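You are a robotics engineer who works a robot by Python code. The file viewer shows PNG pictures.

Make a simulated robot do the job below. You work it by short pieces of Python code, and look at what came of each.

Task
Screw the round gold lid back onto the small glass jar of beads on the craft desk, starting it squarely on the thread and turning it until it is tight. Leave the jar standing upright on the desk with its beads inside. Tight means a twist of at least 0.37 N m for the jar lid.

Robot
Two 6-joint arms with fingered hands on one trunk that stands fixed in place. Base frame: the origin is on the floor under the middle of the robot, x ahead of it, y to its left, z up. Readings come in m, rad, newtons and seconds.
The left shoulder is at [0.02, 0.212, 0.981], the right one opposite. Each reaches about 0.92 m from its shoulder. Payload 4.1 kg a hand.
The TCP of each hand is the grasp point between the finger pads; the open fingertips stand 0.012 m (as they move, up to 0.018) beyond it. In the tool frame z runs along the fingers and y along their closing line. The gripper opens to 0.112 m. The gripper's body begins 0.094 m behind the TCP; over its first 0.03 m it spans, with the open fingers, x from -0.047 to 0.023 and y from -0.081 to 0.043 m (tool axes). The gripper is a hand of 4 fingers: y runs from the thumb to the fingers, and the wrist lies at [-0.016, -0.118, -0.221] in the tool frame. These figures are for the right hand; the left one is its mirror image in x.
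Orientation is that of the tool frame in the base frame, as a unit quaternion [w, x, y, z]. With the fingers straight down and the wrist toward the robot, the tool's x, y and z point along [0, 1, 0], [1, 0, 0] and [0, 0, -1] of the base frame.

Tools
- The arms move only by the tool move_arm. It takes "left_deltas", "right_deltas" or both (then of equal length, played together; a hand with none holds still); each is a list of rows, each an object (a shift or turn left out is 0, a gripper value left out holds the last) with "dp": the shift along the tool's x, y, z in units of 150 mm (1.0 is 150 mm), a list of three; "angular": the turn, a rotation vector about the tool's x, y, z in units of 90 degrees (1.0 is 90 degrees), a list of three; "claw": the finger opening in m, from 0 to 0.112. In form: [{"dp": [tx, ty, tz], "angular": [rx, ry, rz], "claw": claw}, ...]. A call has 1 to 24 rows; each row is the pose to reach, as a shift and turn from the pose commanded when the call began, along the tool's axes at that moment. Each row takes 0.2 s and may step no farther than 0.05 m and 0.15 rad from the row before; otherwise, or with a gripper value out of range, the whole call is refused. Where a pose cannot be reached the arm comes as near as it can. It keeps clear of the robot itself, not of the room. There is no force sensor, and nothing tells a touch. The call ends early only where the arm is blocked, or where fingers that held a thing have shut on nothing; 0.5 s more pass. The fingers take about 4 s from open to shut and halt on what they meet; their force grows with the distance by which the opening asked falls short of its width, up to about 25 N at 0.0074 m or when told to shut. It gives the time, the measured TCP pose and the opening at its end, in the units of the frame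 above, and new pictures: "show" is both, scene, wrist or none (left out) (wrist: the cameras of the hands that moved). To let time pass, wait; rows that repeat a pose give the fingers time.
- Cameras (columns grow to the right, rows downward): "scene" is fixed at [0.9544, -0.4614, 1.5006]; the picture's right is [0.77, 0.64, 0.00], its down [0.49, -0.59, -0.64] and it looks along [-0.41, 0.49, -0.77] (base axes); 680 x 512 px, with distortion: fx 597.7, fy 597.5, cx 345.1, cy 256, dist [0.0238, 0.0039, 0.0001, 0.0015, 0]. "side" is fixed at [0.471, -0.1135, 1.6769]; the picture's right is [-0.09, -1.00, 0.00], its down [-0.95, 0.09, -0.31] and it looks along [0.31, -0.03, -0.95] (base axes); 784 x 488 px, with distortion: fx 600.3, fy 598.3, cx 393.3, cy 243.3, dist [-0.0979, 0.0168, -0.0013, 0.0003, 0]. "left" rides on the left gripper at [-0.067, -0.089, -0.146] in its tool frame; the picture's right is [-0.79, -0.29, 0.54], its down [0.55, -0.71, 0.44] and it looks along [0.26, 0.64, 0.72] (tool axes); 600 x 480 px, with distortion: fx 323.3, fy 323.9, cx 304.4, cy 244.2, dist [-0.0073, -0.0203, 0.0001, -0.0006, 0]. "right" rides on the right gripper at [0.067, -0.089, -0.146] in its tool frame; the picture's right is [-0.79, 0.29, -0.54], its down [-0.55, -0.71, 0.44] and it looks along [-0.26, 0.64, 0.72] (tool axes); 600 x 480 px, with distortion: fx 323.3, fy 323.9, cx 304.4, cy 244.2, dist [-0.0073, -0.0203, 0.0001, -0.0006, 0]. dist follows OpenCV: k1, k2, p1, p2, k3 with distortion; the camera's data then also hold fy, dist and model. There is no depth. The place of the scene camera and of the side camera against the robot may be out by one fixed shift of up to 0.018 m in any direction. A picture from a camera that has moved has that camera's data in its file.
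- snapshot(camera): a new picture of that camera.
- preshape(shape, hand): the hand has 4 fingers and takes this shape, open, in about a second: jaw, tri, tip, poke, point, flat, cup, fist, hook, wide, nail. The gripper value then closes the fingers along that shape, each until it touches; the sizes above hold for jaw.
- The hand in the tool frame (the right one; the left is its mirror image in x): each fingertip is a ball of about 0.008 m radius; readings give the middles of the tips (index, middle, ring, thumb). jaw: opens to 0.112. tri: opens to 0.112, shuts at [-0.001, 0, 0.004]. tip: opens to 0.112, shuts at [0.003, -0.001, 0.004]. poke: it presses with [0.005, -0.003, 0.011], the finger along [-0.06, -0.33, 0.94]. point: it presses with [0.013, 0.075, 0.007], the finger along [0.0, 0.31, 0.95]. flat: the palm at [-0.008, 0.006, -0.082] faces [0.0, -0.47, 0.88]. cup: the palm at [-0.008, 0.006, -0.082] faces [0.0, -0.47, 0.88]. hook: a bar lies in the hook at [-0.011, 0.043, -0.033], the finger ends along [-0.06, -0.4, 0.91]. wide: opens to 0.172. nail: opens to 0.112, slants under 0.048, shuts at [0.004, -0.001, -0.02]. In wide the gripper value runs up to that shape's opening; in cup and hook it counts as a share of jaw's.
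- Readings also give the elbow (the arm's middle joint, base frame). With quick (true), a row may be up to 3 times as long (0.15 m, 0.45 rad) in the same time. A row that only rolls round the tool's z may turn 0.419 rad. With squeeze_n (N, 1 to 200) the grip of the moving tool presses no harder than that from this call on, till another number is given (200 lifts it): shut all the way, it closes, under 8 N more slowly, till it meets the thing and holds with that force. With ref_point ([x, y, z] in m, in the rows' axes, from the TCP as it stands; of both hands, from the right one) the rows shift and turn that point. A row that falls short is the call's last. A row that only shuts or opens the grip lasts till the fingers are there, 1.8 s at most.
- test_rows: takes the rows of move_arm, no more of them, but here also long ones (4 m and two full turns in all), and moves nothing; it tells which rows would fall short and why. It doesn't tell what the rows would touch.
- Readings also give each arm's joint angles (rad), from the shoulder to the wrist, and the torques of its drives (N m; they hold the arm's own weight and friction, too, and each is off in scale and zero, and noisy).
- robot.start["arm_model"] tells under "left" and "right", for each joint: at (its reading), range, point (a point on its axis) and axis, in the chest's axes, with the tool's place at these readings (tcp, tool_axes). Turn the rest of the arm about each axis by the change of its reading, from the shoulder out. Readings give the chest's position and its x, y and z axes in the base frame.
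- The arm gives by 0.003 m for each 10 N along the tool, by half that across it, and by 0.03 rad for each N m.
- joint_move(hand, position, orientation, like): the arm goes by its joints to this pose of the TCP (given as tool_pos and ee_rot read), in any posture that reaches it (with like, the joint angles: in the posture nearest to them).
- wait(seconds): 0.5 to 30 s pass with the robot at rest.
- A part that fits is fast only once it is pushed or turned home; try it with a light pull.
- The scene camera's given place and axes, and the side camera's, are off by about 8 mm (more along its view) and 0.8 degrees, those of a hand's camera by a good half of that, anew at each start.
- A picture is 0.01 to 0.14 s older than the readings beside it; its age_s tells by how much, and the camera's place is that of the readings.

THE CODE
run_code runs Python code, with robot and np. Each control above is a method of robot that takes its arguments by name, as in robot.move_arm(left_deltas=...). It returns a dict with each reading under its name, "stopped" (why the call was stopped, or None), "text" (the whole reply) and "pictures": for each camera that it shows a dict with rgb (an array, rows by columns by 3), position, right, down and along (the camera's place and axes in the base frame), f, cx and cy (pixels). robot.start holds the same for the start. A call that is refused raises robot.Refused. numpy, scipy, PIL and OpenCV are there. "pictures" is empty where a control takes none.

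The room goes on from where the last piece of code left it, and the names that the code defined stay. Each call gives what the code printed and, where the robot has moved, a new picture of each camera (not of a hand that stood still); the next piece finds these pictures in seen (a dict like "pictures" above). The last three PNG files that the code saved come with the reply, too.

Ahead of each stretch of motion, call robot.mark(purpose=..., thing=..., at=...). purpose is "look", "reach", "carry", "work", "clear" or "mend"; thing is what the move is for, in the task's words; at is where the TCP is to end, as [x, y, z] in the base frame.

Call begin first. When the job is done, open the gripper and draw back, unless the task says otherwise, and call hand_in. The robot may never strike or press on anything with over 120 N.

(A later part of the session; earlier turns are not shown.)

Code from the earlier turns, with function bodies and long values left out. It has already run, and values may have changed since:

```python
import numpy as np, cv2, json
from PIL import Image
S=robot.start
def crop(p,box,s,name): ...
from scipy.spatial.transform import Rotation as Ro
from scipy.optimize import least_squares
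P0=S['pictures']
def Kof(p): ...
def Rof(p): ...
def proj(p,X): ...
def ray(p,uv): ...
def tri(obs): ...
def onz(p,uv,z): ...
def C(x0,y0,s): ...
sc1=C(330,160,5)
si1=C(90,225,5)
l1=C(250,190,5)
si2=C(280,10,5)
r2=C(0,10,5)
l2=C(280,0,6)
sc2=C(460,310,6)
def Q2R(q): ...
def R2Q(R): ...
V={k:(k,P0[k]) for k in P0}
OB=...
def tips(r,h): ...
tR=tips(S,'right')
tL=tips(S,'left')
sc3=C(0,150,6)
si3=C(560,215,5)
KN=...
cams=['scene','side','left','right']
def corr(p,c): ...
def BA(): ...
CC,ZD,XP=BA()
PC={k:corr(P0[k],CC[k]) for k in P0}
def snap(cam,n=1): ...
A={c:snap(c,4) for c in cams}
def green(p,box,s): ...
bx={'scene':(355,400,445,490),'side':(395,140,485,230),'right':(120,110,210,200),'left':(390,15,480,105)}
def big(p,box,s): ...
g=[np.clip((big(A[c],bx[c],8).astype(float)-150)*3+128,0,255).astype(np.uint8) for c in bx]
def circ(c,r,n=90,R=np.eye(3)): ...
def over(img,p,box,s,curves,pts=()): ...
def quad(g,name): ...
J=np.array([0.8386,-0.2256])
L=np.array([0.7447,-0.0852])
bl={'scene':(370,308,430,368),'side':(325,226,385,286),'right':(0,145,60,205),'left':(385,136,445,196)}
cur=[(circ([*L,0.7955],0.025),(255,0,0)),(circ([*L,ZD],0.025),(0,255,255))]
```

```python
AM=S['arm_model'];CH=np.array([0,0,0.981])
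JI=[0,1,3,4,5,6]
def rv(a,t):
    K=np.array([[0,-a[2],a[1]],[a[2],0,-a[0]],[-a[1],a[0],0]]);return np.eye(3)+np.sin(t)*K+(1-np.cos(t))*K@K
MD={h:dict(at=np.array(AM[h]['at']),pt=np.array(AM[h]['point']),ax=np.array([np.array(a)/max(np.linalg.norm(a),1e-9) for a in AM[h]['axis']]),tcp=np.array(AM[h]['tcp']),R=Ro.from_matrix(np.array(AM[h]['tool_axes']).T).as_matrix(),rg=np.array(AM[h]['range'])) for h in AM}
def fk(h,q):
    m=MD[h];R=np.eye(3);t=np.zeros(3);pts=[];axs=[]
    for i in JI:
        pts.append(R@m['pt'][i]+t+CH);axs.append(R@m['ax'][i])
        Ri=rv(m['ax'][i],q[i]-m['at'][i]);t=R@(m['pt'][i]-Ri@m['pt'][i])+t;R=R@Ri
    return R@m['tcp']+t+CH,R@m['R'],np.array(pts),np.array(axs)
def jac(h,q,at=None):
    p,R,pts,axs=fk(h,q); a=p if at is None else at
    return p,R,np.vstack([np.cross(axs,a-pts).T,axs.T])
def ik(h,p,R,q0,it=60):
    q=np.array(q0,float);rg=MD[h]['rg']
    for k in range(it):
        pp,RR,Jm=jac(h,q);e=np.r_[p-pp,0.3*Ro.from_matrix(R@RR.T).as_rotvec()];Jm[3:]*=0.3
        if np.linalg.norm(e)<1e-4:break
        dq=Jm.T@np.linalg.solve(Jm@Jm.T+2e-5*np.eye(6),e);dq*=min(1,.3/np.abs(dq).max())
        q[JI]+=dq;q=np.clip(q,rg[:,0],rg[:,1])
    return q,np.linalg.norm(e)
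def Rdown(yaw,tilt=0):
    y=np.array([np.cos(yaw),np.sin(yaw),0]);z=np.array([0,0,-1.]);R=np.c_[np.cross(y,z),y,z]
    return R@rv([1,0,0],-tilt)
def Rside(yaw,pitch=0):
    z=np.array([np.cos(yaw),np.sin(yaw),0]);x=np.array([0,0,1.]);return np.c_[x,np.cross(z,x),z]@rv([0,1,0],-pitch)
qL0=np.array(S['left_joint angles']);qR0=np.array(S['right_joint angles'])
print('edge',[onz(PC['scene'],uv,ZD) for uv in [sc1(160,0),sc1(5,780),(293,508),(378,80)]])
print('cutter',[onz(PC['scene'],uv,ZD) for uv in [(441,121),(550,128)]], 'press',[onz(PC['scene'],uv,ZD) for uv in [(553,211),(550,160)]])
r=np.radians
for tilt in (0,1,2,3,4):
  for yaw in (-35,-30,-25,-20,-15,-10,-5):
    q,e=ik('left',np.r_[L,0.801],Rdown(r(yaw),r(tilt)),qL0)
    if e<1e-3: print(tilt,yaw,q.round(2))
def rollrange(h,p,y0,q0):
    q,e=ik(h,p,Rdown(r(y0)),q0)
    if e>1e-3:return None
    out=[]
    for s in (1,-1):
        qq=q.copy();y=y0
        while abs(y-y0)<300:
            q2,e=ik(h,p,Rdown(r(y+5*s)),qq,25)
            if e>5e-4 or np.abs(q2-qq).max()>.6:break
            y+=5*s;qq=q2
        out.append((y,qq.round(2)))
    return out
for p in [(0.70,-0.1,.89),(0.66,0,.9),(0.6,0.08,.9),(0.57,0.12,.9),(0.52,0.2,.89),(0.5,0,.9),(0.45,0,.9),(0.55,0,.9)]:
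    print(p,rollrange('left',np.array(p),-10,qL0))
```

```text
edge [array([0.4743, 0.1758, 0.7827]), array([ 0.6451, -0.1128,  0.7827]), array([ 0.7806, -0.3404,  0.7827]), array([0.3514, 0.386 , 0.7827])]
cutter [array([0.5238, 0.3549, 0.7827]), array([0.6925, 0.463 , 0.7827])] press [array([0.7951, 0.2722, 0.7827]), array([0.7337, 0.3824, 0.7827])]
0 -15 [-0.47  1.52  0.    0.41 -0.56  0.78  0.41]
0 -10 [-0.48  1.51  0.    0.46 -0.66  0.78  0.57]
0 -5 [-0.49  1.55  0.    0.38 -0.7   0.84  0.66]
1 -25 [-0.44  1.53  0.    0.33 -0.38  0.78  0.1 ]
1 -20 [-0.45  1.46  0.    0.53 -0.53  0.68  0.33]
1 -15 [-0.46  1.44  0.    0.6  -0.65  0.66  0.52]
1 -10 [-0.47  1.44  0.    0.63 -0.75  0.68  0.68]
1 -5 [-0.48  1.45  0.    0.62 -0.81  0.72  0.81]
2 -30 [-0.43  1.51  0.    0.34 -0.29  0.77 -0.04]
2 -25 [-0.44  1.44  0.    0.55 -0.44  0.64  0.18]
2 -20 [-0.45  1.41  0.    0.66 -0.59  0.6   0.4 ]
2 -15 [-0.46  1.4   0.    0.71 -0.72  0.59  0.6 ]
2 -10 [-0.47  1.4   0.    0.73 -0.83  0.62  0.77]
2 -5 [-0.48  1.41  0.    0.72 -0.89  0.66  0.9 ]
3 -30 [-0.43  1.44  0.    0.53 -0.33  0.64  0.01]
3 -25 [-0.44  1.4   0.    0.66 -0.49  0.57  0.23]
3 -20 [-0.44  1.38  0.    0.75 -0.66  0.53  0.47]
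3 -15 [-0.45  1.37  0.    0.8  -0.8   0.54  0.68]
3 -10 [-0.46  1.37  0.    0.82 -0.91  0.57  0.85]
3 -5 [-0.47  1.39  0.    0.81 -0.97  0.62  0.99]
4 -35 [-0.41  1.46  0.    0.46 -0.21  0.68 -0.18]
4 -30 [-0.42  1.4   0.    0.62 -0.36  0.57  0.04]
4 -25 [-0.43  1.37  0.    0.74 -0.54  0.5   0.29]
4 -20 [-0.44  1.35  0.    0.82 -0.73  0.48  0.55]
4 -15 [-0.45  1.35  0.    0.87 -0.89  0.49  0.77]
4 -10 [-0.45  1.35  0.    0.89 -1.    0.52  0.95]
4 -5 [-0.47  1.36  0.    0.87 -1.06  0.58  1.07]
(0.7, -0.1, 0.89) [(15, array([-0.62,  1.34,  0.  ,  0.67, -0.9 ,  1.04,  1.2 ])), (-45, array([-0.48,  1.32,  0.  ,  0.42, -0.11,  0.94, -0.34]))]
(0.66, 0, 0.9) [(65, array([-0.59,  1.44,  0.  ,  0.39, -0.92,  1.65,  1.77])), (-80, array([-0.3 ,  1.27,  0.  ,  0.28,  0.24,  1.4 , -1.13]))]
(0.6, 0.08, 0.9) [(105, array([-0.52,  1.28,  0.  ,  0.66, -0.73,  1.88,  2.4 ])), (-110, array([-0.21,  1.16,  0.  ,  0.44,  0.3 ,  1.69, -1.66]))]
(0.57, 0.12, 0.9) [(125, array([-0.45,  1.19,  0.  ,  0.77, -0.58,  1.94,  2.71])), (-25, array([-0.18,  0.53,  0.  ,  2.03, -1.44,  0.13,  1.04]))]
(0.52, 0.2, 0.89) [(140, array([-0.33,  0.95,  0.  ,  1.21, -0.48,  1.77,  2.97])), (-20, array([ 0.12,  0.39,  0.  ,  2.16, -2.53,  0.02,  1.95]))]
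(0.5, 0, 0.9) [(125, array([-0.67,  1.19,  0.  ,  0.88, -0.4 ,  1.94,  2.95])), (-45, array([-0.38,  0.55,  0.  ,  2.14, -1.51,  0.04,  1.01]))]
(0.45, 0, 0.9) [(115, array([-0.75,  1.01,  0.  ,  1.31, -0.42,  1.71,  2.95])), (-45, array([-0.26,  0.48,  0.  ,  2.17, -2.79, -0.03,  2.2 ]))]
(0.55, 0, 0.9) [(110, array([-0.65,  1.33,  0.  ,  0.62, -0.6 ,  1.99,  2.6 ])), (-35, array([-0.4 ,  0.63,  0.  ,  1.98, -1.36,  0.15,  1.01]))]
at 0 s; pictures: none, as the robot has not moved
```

```python
for p in [(0.6,0.06,.91),(0.6,0.1,.91),(0.59,0.1,.92),(0.6,0.08,.93),(0.58,0.08,.95),(0.6,0.08,.95),(0.6,0.04,.93),(0.62,0.04,.92)]:
    rr=rollrange('left',np.array(p),-10,qL0)
    q=qL0;mn=9
    for y in range(0,-60,-5):
        q,e=ik('left',np.array(p),Rdown(r(y)),q);mn=min(mn,q[5])
    print(p,[x[0] for x in rr],'min q6',round(mn,2))
for yaw in (15,30,45):
    q,e=ik('right',np.r_[J,ZD+.05],Rside(r(yaw),r(6)),qR0,200);print('jar',yaw,q.round(2),round(e,4),fk('right',q)[2][[2,4]].round(2).tolist())
    for y2 in (45,60,75):
        q2,e=ik('right',np.r_[0.6,0.07,ZD+.08],Rside(r(y2),r(6)),q,200);print('   work',y2,q2.round(2),round(e,4),fk('right',q2)[2][[2,4]].round(2).tolist())
CMD={h:(np.array(S[h+'_tool_pos']),Q2R(S[h+'_ee_rot'])) for h in('left','right')}
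def rows(h,poses):
    p0,R0=CMD[h];out=[]
    for ps in poses:
        d={'dp':(R0.T@(ps[0]-p0)/.15).tolist(),'angular':(Ro.from_matrix(R0.T@ps[1]).as_rotvec()/(np.pi/2)).tolist()}
        if len(ps)>2 and ps[2] is not None:d['claw']=float(ps[2])
        out.append(d)
    return out
Rl=Rdown(r(-12),r(1.2));Rr=Rside(r(30),r(6))
t=robot.test_rows(left_deltas=rows('left',[(np.r_[L,.86],Rl),(np.r_[L,.801],Rl)]),right_deltas=rows('right',[(np.r_[J,ZD+.05]-.09*Rr[:,2]+[0,0,.015],Rr),(np.r_[J,ZD+.05],Rr)]))
print(t['text'])
```

```text
(0.6, 0.06, 0.91) [100, -110] min q6 0.25
(0.6, 0.1, 0.91) [110, -110] min q6 0.23
(0.59, 0.1, 0.92) [110, -115] min q6 0.24
(0.6, 0.08, 0.93) [100, -105] min q6 0.3
(0.58, 0.08, 0.95) [105, -115] min q6 0.33
(0.6, 0.08, 0.95) [100, -105] min q6 0.36
(0.6, 0.04, 0.93) [95, -105] min q6 0.32
(0.62, 0.04, 0.92) [85, -95] min q6 0.33
jar 15 [ 0.15  1.26  0.    1.31 -2.86  1.06  3.  ] 0.3558 [[0.38, -0.29, 1.04], [0.59, -0.19, 0.85]]
   work 45 [-0.15  0.99  0.    2.2  -2.86  1.32  3.  ] 0.4075 [[0.35, -0.22, 1.16], [0.38, -0.06, 0.92]]
   work 60 [ 0.14  0.78  0.    2.04 -2.86  0.49  3.  ] 0.4316 [[0.3, -0.33, 1.19], [0.45, -0.21, 0.97]]
   work 75 [ 0.09  0.79  0.    1.83 -2.56 -0.    2.72] 0.3751 [[0.31, -0.32, 1.19], [0.51, -0.21, 1.01]]
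jar 30 [ 0.01  1.28  0.    1.16  0.18 -0.84  1.05] 0.0 [[0.39, -0.24, 1.05], [0.59, -0.23, 0.84]]
   work 45 [-0.58  1.19  0.    1.94  0.48 -1.43  1.15] 0.0 [[0.32, -0.06, 1.15], [0.36, -0.0, 0.87]]
   work 60 [-0.43  1.13  0.    2.04  0.08 -1.39  1.18] 0.0 [[0.34, -0.12, 1.15], [0.39, -0.06, 0.87]]
   work 75 [-0.28  1.09  0.    2.04 -0.33 -1.26  1.23] 0.0 [[0.35, -0.17, 1.15], [0.43, -0.11, 0.87]]
jar 45 [ 0.12  1.27  0.    1.17 -0.32 -0.77  1.36] 0.0 [[0.38, -0.28, 1.04], [0.6, -0.3, 0.84]]
   work 45 [-0.58  1.19  0.    1.94  0.48 -1.43  1.15] 0.0 [[0.32, -0.06, 1.15], [0.36, -0.0, 0.87]]
   work 60 [-0.43  1.13  0.    2.04  0.08 -1.39  1.18] 0.0001 [[0.34, -0.12, 1.15], [0.39, -0.06, 0.87]]
   work 75 [-0.28  1.09  0.    2.04 -0.33 -1.26  1.23] 0.0 [[0.35, -0.17, 1.15], [0.43, -0.11, 0.87]]
right hand would fall short: row 1, 2 (row 1: the arm can't take that pose from this posture; short by 0.218 m and 1.134 rad; another posture of the arm reaches the last pose)
left fingertips at the last pose, as now bent (base frame): [[0.802, -0.111, 0.799], [0.808, -0.089, 0.799], [0.813, -0.066, 0.803], [0.681, -0.073, 0.798]]
right fingertips at the last pose, as now bent (base frame): [[0.874, -0.276, 0.843], [0.872, -0.279, 0.82], [0.867, -0.282, 0.798], [0.807, -0.168, 0.832]]
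at 0 s; pictures: scene, side
```

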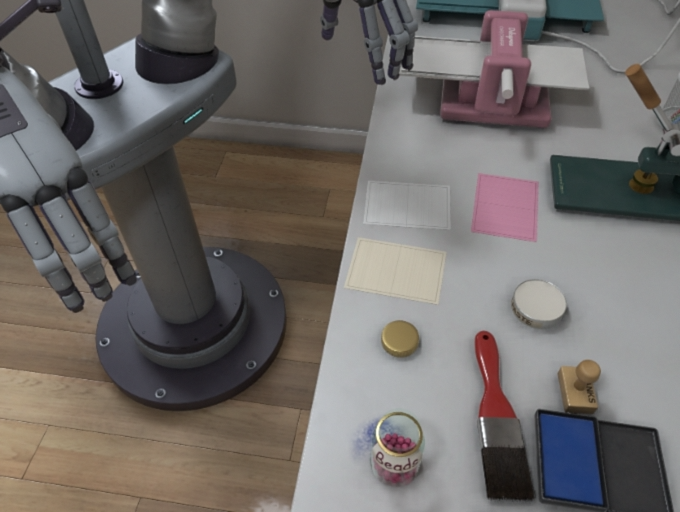

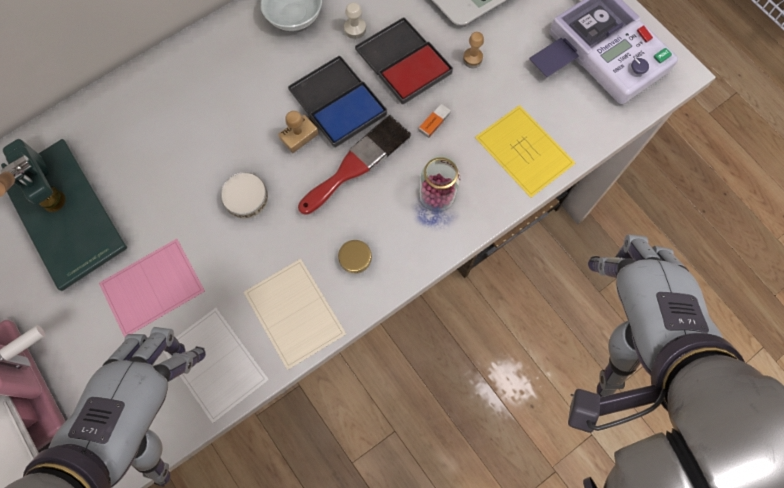

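```python
pre=np.r_[J,ZD+.05]-.11*Rr[:,2]+[0,0,.025]
qpre,e=ik('right',pre,Rr,[0,1.28,0,1.16,.18,-.84,1.05]);print(pre,qpre,e)
box=np.array([[x,y,z] for x in(-.052,.026) for y in(-.073,.081) for z in(-.142,.012)])
for s in np.linspace(0,1,11):
    p,R,pts,_=fk('right',qR0+(qpre-qR0)*s);B=p+box@R.T
    print(round(s,1),p,'min z',B[:,2].min().round(3),'over edge',(((B[:,:2]-[.6451,-.1128])@[.86,.51]).max()).round(3))
```

```text
[ 0.7439 -0.2803  0.8692] [ 0.0961  1.0041  0.      1.7059  0.0555 -1.1039  1.137 ] 6.82564357121138e-05
0.0 [ 0.5549 -0.3404  1.0874] min z 1.075 over edge -0.116
0.1 [ 0.5946 -0.3033  1.0579] min z 1.035 over edge -0.062
0.2 [ 0.6296 -0.2703  1.0319] min z 0.999 over edge -0.016
0.3 [ 0.6605 -0.2434  1.0092] min z 0.967 over edge 0.022
0.4 [ 0.6877 -0.2242  0.989 ] min z 0.94 over edge 0.051
0.5 [ 0.7111 -0.2136  0.9702] min z 0.916 over edge 0.071
0.6 [ 0.7302 -0.2121  0.9518] min z 0.895 over edge 0.081
0.7 [ 0.7442 -0.2192  0.9328] min z 0.875 over edge 0.08
0.8 [ 0.7518 -0.2341  0.9127] min z 0.856 over edge 0.068
0.9 [ 0.752  -0.2552  0.8913] min z 0.836 over edge 0.046
1.0 [ 0.7438 -0.2803  0.8692] min z 0.816 over edge 0.015
at 0 s; pictures: none, as the robot has not moved
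```

```python
LOG=[]
def rep(o,hs=('left','right')):
    LOG.append((o,{h:CMD[h] for h in CMD}))
    print('t',o['clock'],'stopped',o['stopped'])
    for h in hs:
        dR=Ro.from_matrix(Q2R(o[h+'_ee_rot'])@CMD[h][1].T).as_rotvec()
        print(h,'pos',np.array(o[h+'_tool_pos']),'err mm',((np.array(o[h+'_tool_pos'])-CMD[h][0])*1e3).round(1),'rot mrad',(dR*1e3).round(1),'w',o[h+'_gripper_width'])
        print('   q',o[h+'_joint angles'],'tau',o[h+'_joint torques']);print('   tips',o[h+'_fingertips'])
robot.mark(purpose='reach',thing='glass jar of beads',at=[*J,ZD+.05])
o=robot.joint_move(hand='right',position=pre.tolist(),orientation=R2Q(Rr),like=qpre.tolist())
CMD['right']=(pre.copy(),Rr.copy());rep(o);print(o['text'])
```

```text
t 3.0 stopped None
left pos [0.5169 0.1065 1.0425] err mm [0.1 0.  0. ] rot mrad [0. 0. 0.] w 0.1117
   q [-0.492, 0.283, 0.0, 1.936, -0.845, 0.581, 0.803] tau [-3.83, -8.7, -0.7, -10.92, -1.57, -0.94, 0.16]
   tips [[-0.0114, 0.063, 0.0042], [0.0115, 0.0639, 0.0039], [0.0343, 0.0634, 0.0006], [0.0003, -0.0645, 0.0019]]
right pos [ 0.7442 -0.2813  0.868 ] err mm [ 0.3 -1.  -1.2] rot mrad [-2.4 -1.4 -0.9] w 0.1117
   q [0.098, 1.005, 0.0, 1.709, 0.052, -1.108, 1.138] tau [-8.1, -20.53, -0.09, -4.35, -0.8, -1.22, -0.09]
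   tips [[0.0114, 0.0626, 0.0035], [-0.0116, 0.064, 0.0038], [-0.0331, 0.0638, -0.0002], [-0.0009, -0.0642, 0.0018]]
clock: 3.0
left_tool_pos: [0.5169, 0.1065, 1.0425]
left_ee_rot: [0.0, 0.78, 0.626, 0.0]
left_gripper_width: 0.1117
left_shape: jaw
left_fingertips: [[-0.0114, 0.063, 0.0042], [0.0115, 0.0639, 0.0039], [0.0343, 0.0634, 0.0006], [0.0003, -0.0645, 0.0019]]
left_joint angles: [-0.492, 0.283, 0.0, 1.936, -0.845, 0.581, 0.803]
left_joint torques: [-3.83, -8.7, -0.7, -10.92, -1.57, -0.94, 0.16]
left_elbow: [0.1411, 0.2728, 1.3283]
right_tool_pos: [0.7442, -0.2813, 0.868]
right_ee_rot: [-0.172, 0.718, 0.193, 0.647]
right_gripper_width: 0.1117
right_shape: jaw
right_fingertips: [[0.0114, 0.0626, 0.0035], [-0.0116, 0.064, 0.0038], [-0.0331, 0.0638, -0.0002], [-0.0009, -0.0642, 0.0018]]
right_joint angles: [0.098, 1.005, 0.0, 1.709, 0.052, -1.108, 1.138]
right_joint torques: [-8.1, -20.53, -0.09, -4.35, -0.8, -1.22, -0.09]
right_elbow: [0.353, -0.2984, 1.1261]
chest position: [-0.0005, 0.0005, 0.9807]
chest axes: [[1.0, 0.0, 0.0], [0.0, 1.0, 0.0], [0.0, 0.0, 1.0]]
at 3 s; pictures: scene, right, side
```

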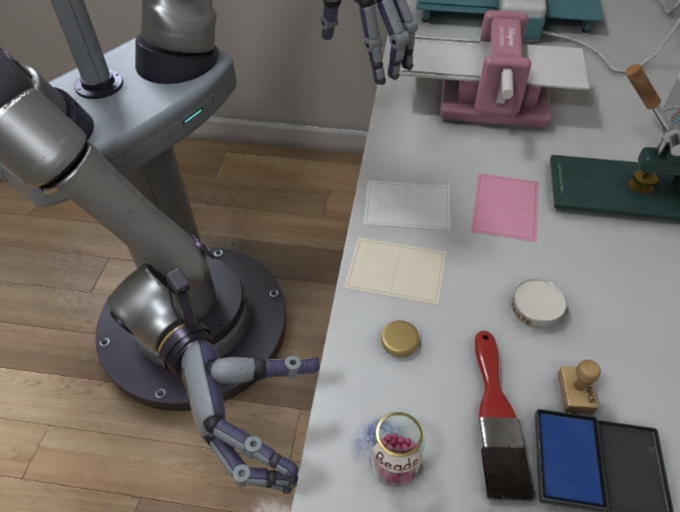

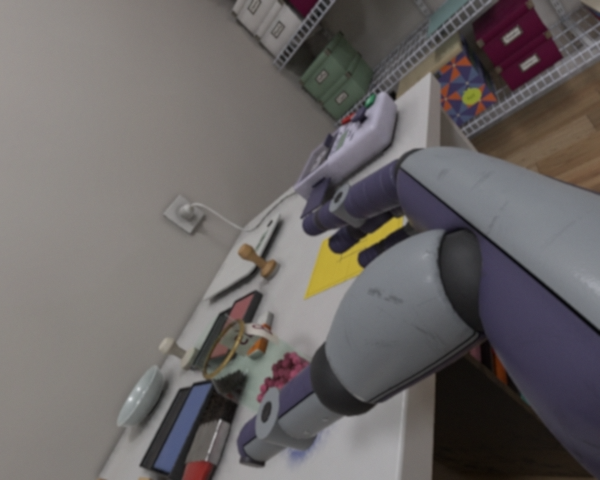

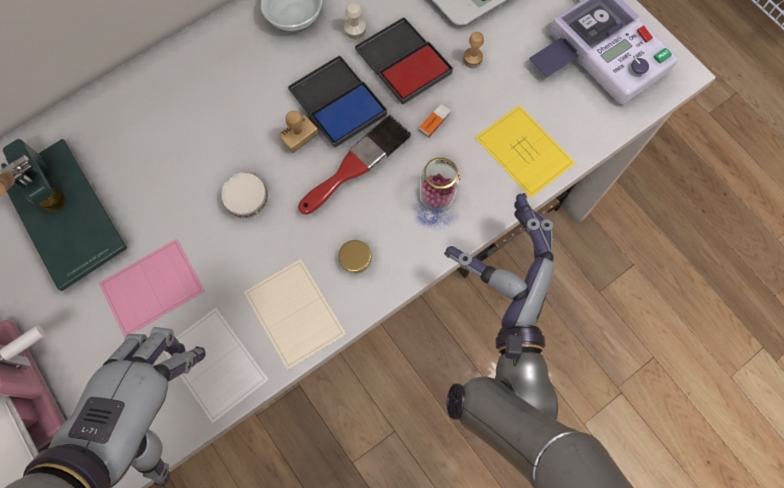

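```python
V['r1']=('right',snap('right',4)); O1=o; SC1=seen['scene']; SI1=seen['side']
def ease(n):
    s=np.arange(1,n+1)/n; return 0.5*s+0.5*(3*s**2-2*s**3)
def slerp(Ra,Rb,s): return Ra@Ro.from_rotvec(s*Ro.from_matrix(Ra.T@Rb).as_rotvec()).as_matrix()
def move(left=None,right=None,quiet=False,**kw):
    a={}
    if left is not None:a['left_deltas']=rows('left',left)
    if right is not None:a['right_deltas']=rows('right',right)
    o=robot.move_arm(**a,**kw)
    if left is not None:CMD['left']=(np.array(left[-1][0]),np.array(left[-1][1]))
    if right is not None:CMD['right']=(np.array(right[-1][0]),np.array(right[-1][1]))
    if quiet: LOG.append((o,{h:CMD[h] for h in CMD}))
    else: rep(o)
    if o['stopped'] or not o['text'].startswith('clock'):print(o['text'][:400])
    return o
robot.mark(purpose='reach',thing='round gold lid',at=[*L,0.801])
o=robot.preshape(shape='tri',hand='left');rep(o,['left'])
p0,R0=CMD['left'];p1=np.r_[L,0.845];pm=np.array([0.72,-0.07,0.97])
ps=[((1-s)**2*p0+2*s*(1-s)*pm+s*s*p1,slerp(R0,Rl,min(1,s*1.2)),0.112+(0.072-0.112)*s) for s in ease(11)]
print(robot.test_rows(left_deltas=rows('left',ps))['text'])
o=move(left=ps)
```

```text
t 3.9 stopped None
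left pos [0.5168 0.1065 1.0425] err mm [0. 0. 0.] rot mrad [0. 0. 0.] w 0.1119
   q [-0.492, 0.283, 0.0, 1.936, -0.845, 0.581, 0.803] tau [-3.84, -8.76, -0.47, -11.02, -1.58, -0.89, 0.15]
   tips [[-0.0114, 0.063, 0.0042], [0.0115, 0.0639, 0.0039], [0.0272, -0.0187, -0.0375], [0.0003, -0.0645, 0.0019]]
every row is in reach
left fingertips at the last pose, as now bent (base frame): [[0.802, -0.111, 0.843], [0.808, -0.089, 0.843], [0.73, -0.056, 0.882], [0.681, -0.073, 0.842]]
t 6.6 stopped None
left pos [ 0.7437 -0.0875  0.8462] err mm [-1.  -2.3  1.2] rot mrad [ 2.  -2.  -0.3] w 0.0717
   q [-0.497, 1.422, 0.0, 0.499, -0.63, 0.792, 0.52] tau [-7.93, -19.07, -0.53, -10.66, -1.82, -1.15, 0.19]
   tips [[-0.0105, 0.0448, 0.0045], [0.0106, 0.0422, 0.0042], [0.0273, -0.0211, -0.0454], [-0.0001, -0.043, 0.0041]]
right pos [ 0.7444 -0.281   0.8684] err mm [ 0.5 -0.7 -0.8] rot mrad [-2.7  0.  -0.5] w 0.1117
   q [0.098, 1.004, 0.0, 1.709, 0.052, -1.107, 1.138] tau [-7.55, -19.72, 0.41, -3.92, -0.97, -1.23, -0.09]
   tips [[0.0114, 0.0626, 0.0035], [-0.0116, 0.064, 0.0038], [-0.0331, 0.0638, -0.0002], [-0.0009, -0.0642, 0.0018]]
at 7 s; pictures: scene, left, side
```

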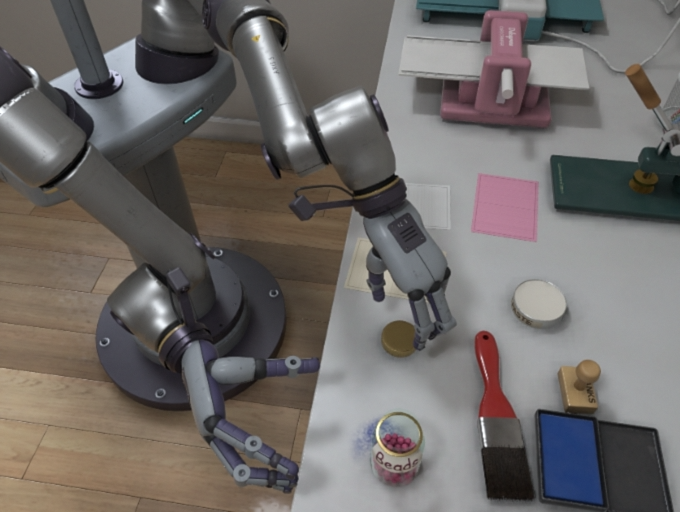

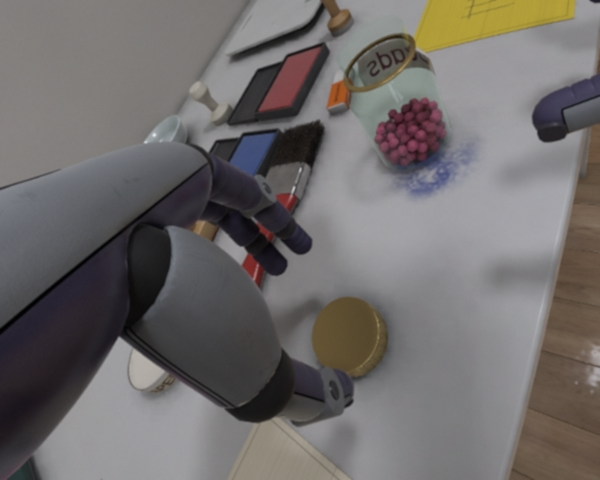

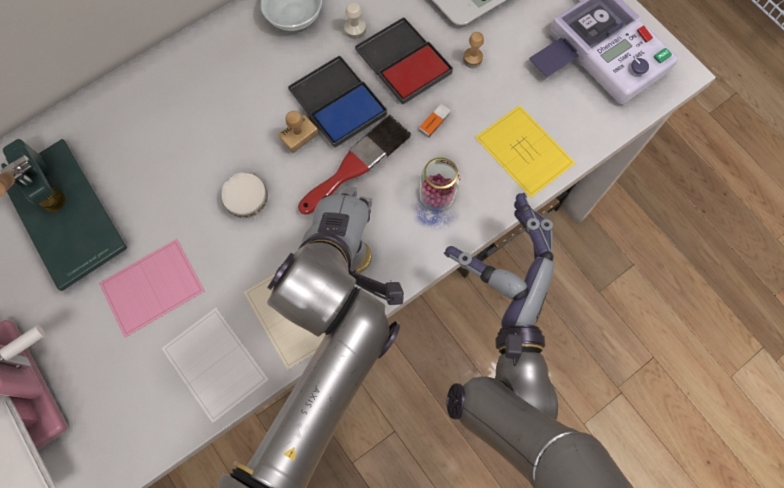

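```python
V['l1']=('left',snap('left',4)); O2=robot.snapshot(camera='scene'); SC2=O2['pictures']['scene']; SI2=snap('side'); rep(O2)
V['r2']=('right',snap('right',4))
def lab(view,box,s,name):
    c,p=V[view];img=big(p,box,s);pc=corr(p,CC[c])
    for n,X in XP.items():
        if (X-pc['position'])@pc['along']<0.05: continue
        uv=(proj(pc,X)[0]-box[:2]+.5)*s
        if 0<uv[0]<img.shape[1] and 0<uv[1]<img.shape[0]: print(view,n,uv.round(0))
    Image.fromarray(img).save(name)
lab('l1',(220,0,600,200),4,'a.png');lab('l1',(220,200,420,480),5,'b.png');lab('r1',(130,200,410,480),5,'c.png')
```

```text
Traceback (most recent call last):
  File "code13", line 2, in <module>
    V['l1']=('left',snap('left',4)); O2=robot.snapshot(camera='scene'); SC2=O2['pictures']['scene']; SI2=snap('side'); rep(O2)
                                                                                                                       ~~~^^^^
  File "code11", line 5, in rep
    print('t',o['clock'],'stopped',o['stopped'])
              ~^^^^^^^^^
KeyError: 'clock'
at 7 s; pictures: none, as the robot has not moved
```

```python
LOG.pop();O2=o
def lab(view,box,s,name):
    c,p=V[view];img=big(p,box,s);pc=corr(p,CC[c])
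    for n,X in XP.items():
        if (X-pc['position'])@pc['along']<0.05: continue
        uv=(proj(pc,X)[0]-box[:2]+.5)*s
        if 0<uv[0]<img.shape[1] and 0<uv[1]<img.shape[0]: print(view,n,uv.round(0))
    Image.fromarray(img).save(name)
lab('l1',(220,0,600,200),4,'a.png');lab('l1',(220,200,420,480),5,'b.png');lab('r1',(130,200,410,480),5,'c.png')
for v,oo,h in(('l1',O2,'left'),('left',S,'left'),('r1',O1,'right'),('right',S,'right')):
    p=V[v][1];R=Q2R(oo[h+'_ee_rot']);print(v,R.T@(p['position']-oo[h+'_tool_pos']),(R.T@Rof(p)).ravel())
```

```text
l1 y3 [1413.   72.]
l1 y4 [745. 230.]
l1 R1 [269. 230.]
l1 R2 [410. 188.]
l1 R3 [287. 427.]
l1 R4 [154. 452.]
l1 B1 [ 96. 548.]
l1 B2 [226. 532.]
l1 cB [ 222. 1020.]
l1 B3 [94. 23.]
l1 H [ 65. 531.]
r1 y1 [949. 199.]
r1 y3 [1330.  269.]
r1 y4 [854. 492.]
r1 R1 [508. 515.]
r1 R2 [612. 463.]
r1 R3 [475. 763.]
r1 R4 [377. 795.]
r1 B1 [302. 932.]
r1 B2 [396. 912.]
r1 B3 [ 185. 1360.]
r1 B4 [ 102. 1330.]
r1 T1 [842.  88.]
l1 [-0.0665 -0.0894 -0.1477] [-0.7909  0.5548  0.2583 -0.2882 -0.7098  0.6426  0.5399  0.4338  0.7213]
left [-0.0683 -0.0906 -0.1468] [-0.7923  0.5527  0.2584 -0.2867 -0.7112  0.642   0.5386  0.4346  0.7219]
r1 [ 0.0672 -0.0891 -0.1464] [-0.7933 -0.5512 -0.2587  0.2864 -0.7127  0.6404 -0.5375  0.4339  0.7232]
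right [ 0.0679 -0.0891 -0.146 ] [-0.7906 -0.5555 -0.2575  0.2896 -0.7097  0.6422 -0.5395  0.4331  0.7221]
at 7 s; pictures: a.png, b.png, c.png
```

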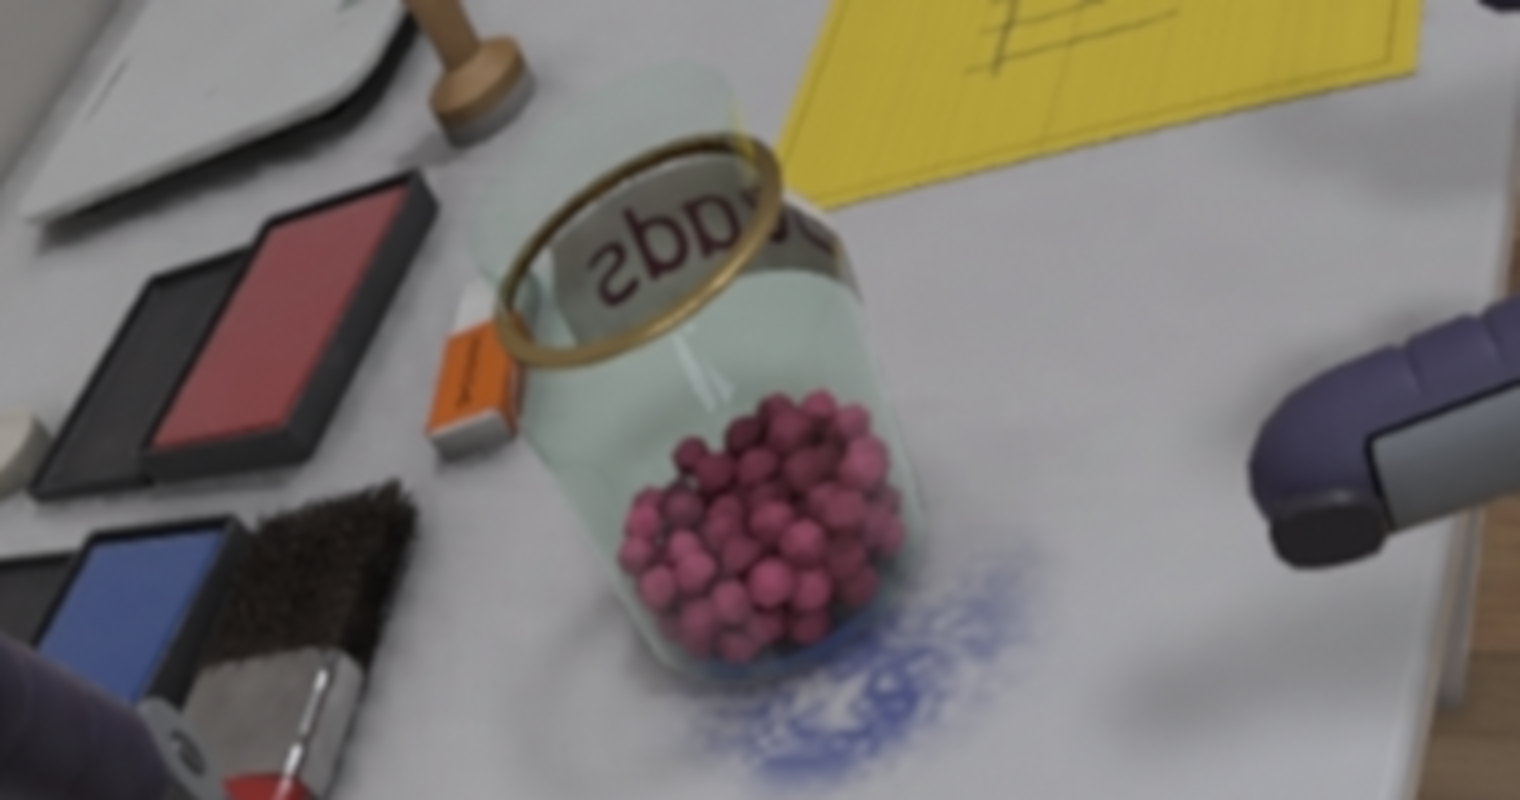

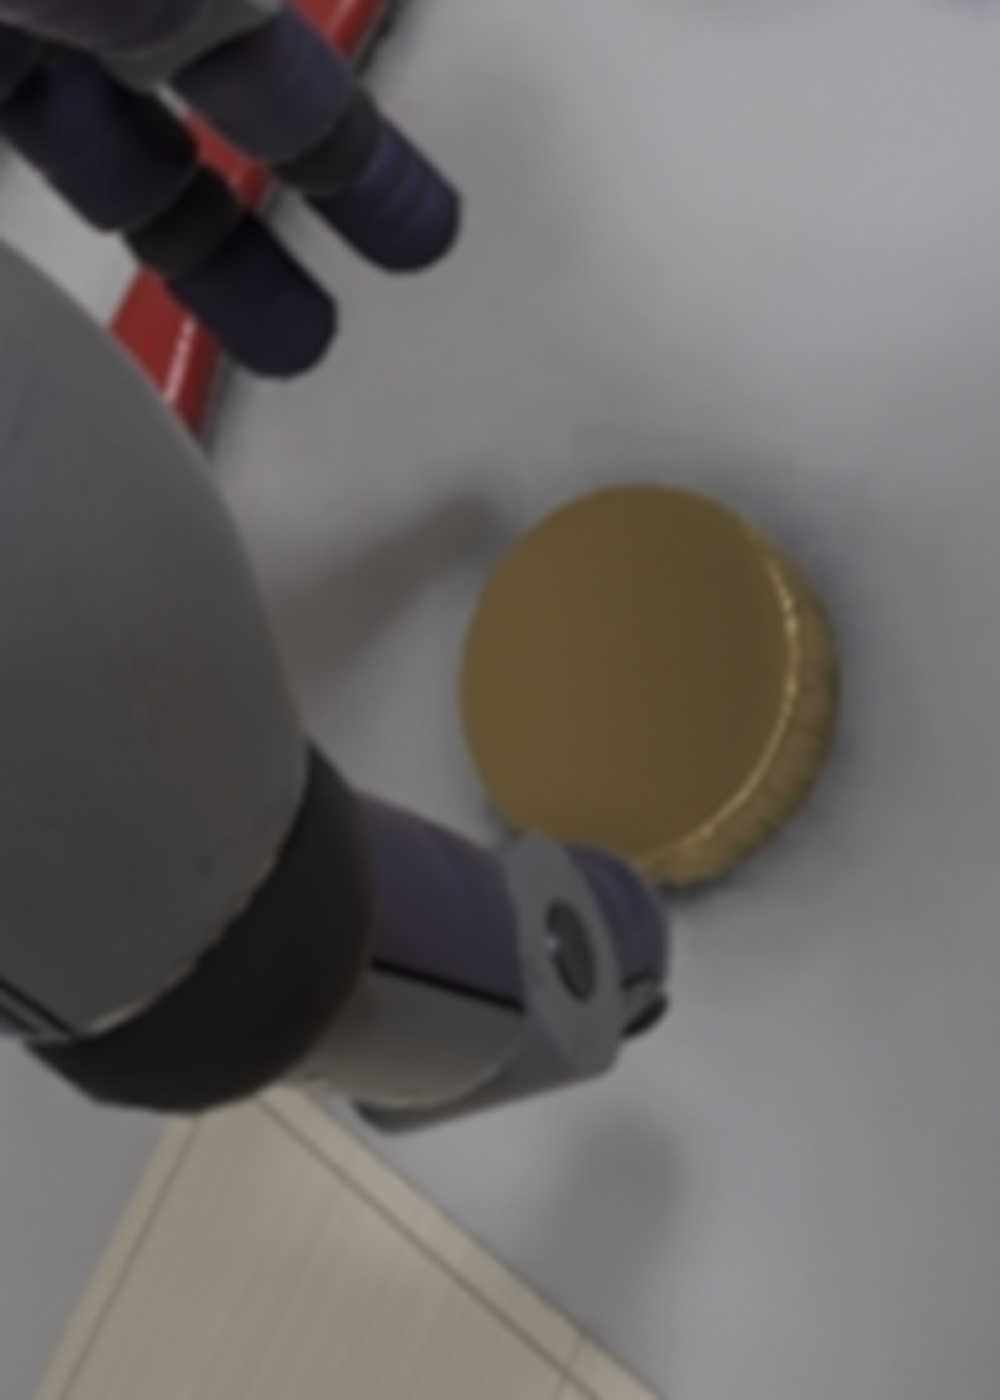

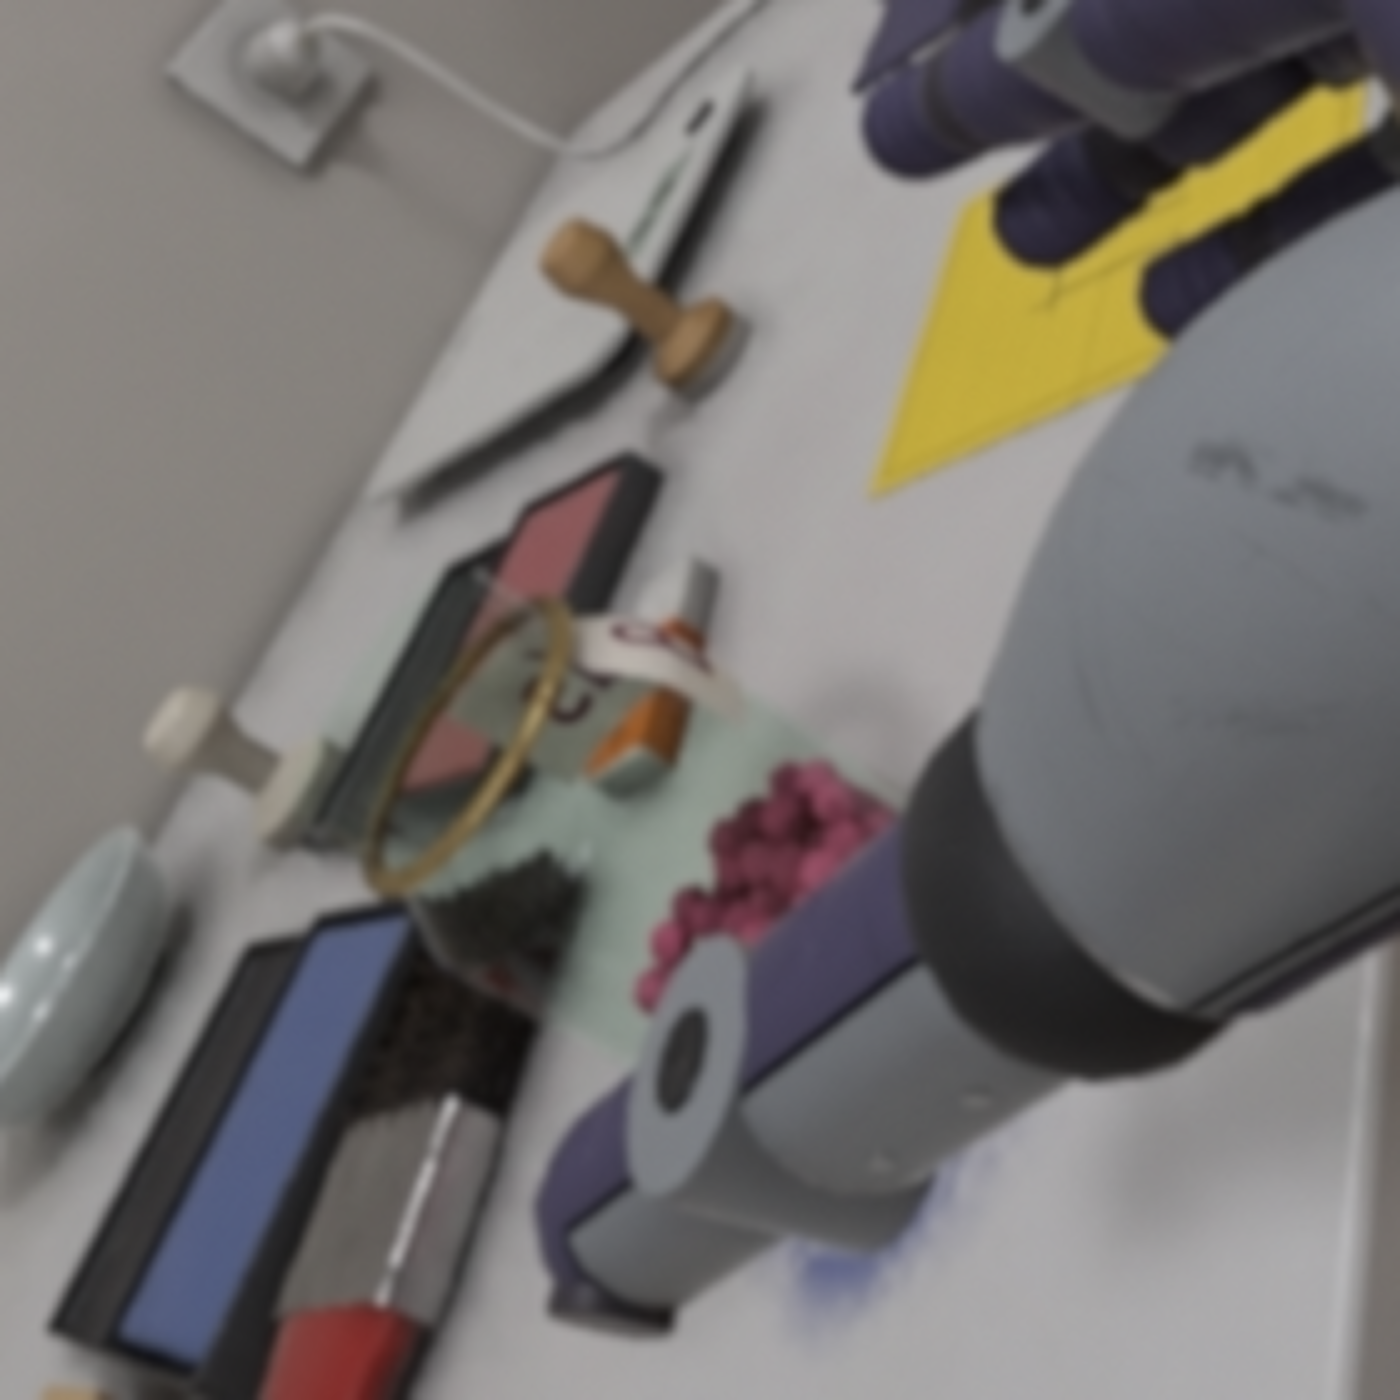

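```python
la=C(220,0,4);lb=C(220,200,5);ra=C(130,200,5)
for n,uv in dict(y3=(1417,72),R1=(268,228),R2=(407,186),R3=(284,426),R4=(152,448),B1=(91,545),B2=(225,529)).items():OB[n]['l1']=la(*uv)
OB['cB']['l1']=lb(227.7,1033.8)
for n,uv in dict(y1=(963,205),y4=(870,499),R1=(523,520),R2=(622,463),B1=(315,930),B2=(410,910),B3=(195,1365),B4=(115,1338),T1=(855,92)).items():OB[n]['r1']=ra(*uv)
from scipy.ndimage import map_coordinates
from scipy.spatial import ConvexHull
def gold(p):
    im=np.asarray(p['rgb'],float);return (np.minimum(im[...,0],im[...,1])-im[...,2])
def sdist(poly,pts):
    a=poly;b=np.roll(poly,-1,0);d=b-a;l2=(d**2).sum(1)+1e-12
    t=np.clip(((pts[:,None]-a)*d).sum(2)/l2,0,1);e=pts[:,None]-(a+t[...,None]*d);n=np.linalg.norm(e,axis=2);i=n.argmin(1);k=np.arange(len(pts))
    area=np.sign((a[:,0]*b[:,1]-a[:,1]*b[:,0]).sum())
    return n[k,i]*np.sign(d[i,1]*e[k,i,0]-d[i,0]*e[k,i,1])*area
def resample(poly,n):
    P=np.vstack([poly,poly[:1]]);s=np.r_[0,np.cumsum(np.linalg.norm(np.diff(P,axis=0),axis=1))];t=np.linspace(0,s[-1],n,endpoint=False)
    Q=np.c_[np.interp(t,s,P[:,0]),np.interp(t,s,P[:,1])];T=np.roll(Q,-1,0)-np.roll(Q,1,0);N=np.c_[T[:,1],-T[:,0]];N/=np.linalg.norm(N,axis=1)[:,None]
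    if ((Q-Q.mean(0))*N).sum()<0:N=-N
    return Q,N
def ringpoly(p,c,rad,R=np.eye(3)): return proj(p,circ(c,rad,73,R)[:-1])
def lidpoly(p,c,rad,h,R=np.eye(3),rr=0.002):
    c=np.array(c);z=R[:,2]
    X=np.vstack([circ(c,rad,61,R)[:-1],circ(c+z*(h-rr),rad,61,R)[:-1],circ(c+z*(h-.3*rr),rad-.3*rr,61,R)[:-1],circ(c+z*h,rad-rr,61,R)[:-1]])
    uv=proj(p,X);return uv[ConvexHull(uv).vertices]
def ringpts(p,poly,w=3,thr=14):
    G=gold(p);Q,N=resample(poly,48);t=np.arange(-w,w+.01,.2);out=[]
    for q,n in zip(Q,N):
        v=map_coordinates(G,[q[1]+t*n[1],q[0]+t*n[0]],order=1,cval=-99);m=v.max()
        if v.min()>-90 and m>thr and max(v[0],v[-1])<.55*m:
            ww=np.clip(v-.6*m,0,None);out.append(q+n*(ww@t/ww.sum()))
    return np.array(out)
def lidpts(p,poly,w=4,thr=22):
    G=gold(p);Bl=np.asarray(p['rgb'],float).min(2);Q,N=resample(poly,48);t=np.arange(-w,w+.01,.1);out=[]
    for q,n in zip(Q,N):
        co=[q[1]+t*n[1],q[0]+t*n[0]];v=map_coordinates(G,co,order=1,cval=-99);b=map_coordinates(Bl,co,order=1)
        if v.min()>-90 and v[:8].mean()>thr and abs(v[-8:].mean())<8 and b[-1]>85:
            f=np.clip((v-v[-8:].mean())/(v[:8].mean()-v[-8:].mean()),0,1);out.append(q+n*(t[0]+(f>.5).mean()*2*w))
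    return np.array(out)
for c in cams: V[c]=(c,{**P0[c],'rgb':A[c]['rgb']})
tL2=tips(O2,'left');tR1=tips(O1,'right')
Image.fromarray(np.hstack([over(big(SC2,(250,260,470,500),4),PC['scene'],(250,260,470,500),4,[],[(X,.008,(255,255,0)) for X in [*tL2,*tR1]]),over(big(SI2,(420,170,560,290),8),PC['side'],(420,170,560,290),8,[],[(X,.008,(255,255,0)) for X in tR1])])).save('a.png')
pc=corr(V['l1'][1],CC['left']);b=(260,0,600,440)
Image.fromarray(over(big(pc,b,3),pc,b,3,[(circ([*J,0.8644],0.0245),(255,0,0)),(circ([*L,0.7955],0.026),(255,0,0)),(circ([*L,ZD],0.026),(0,255,255))],[(X,.008,(255,255,0)) for X in [*tL2,tR1[3]]])).save('b.png')
pc=corr(V['r1'][1],CC['right']);b=(160,180,420,480)
Image.fromarray(over(big(pc,b,4),pc,b,4,[(circ([*J,0.8644],0.0245),(255,0,0))],[(X,.008,(255,255,0)) for X in tR1])).save('c.png')
```

```text
at 7 s; pictures: a.png, b.png, c.png
```

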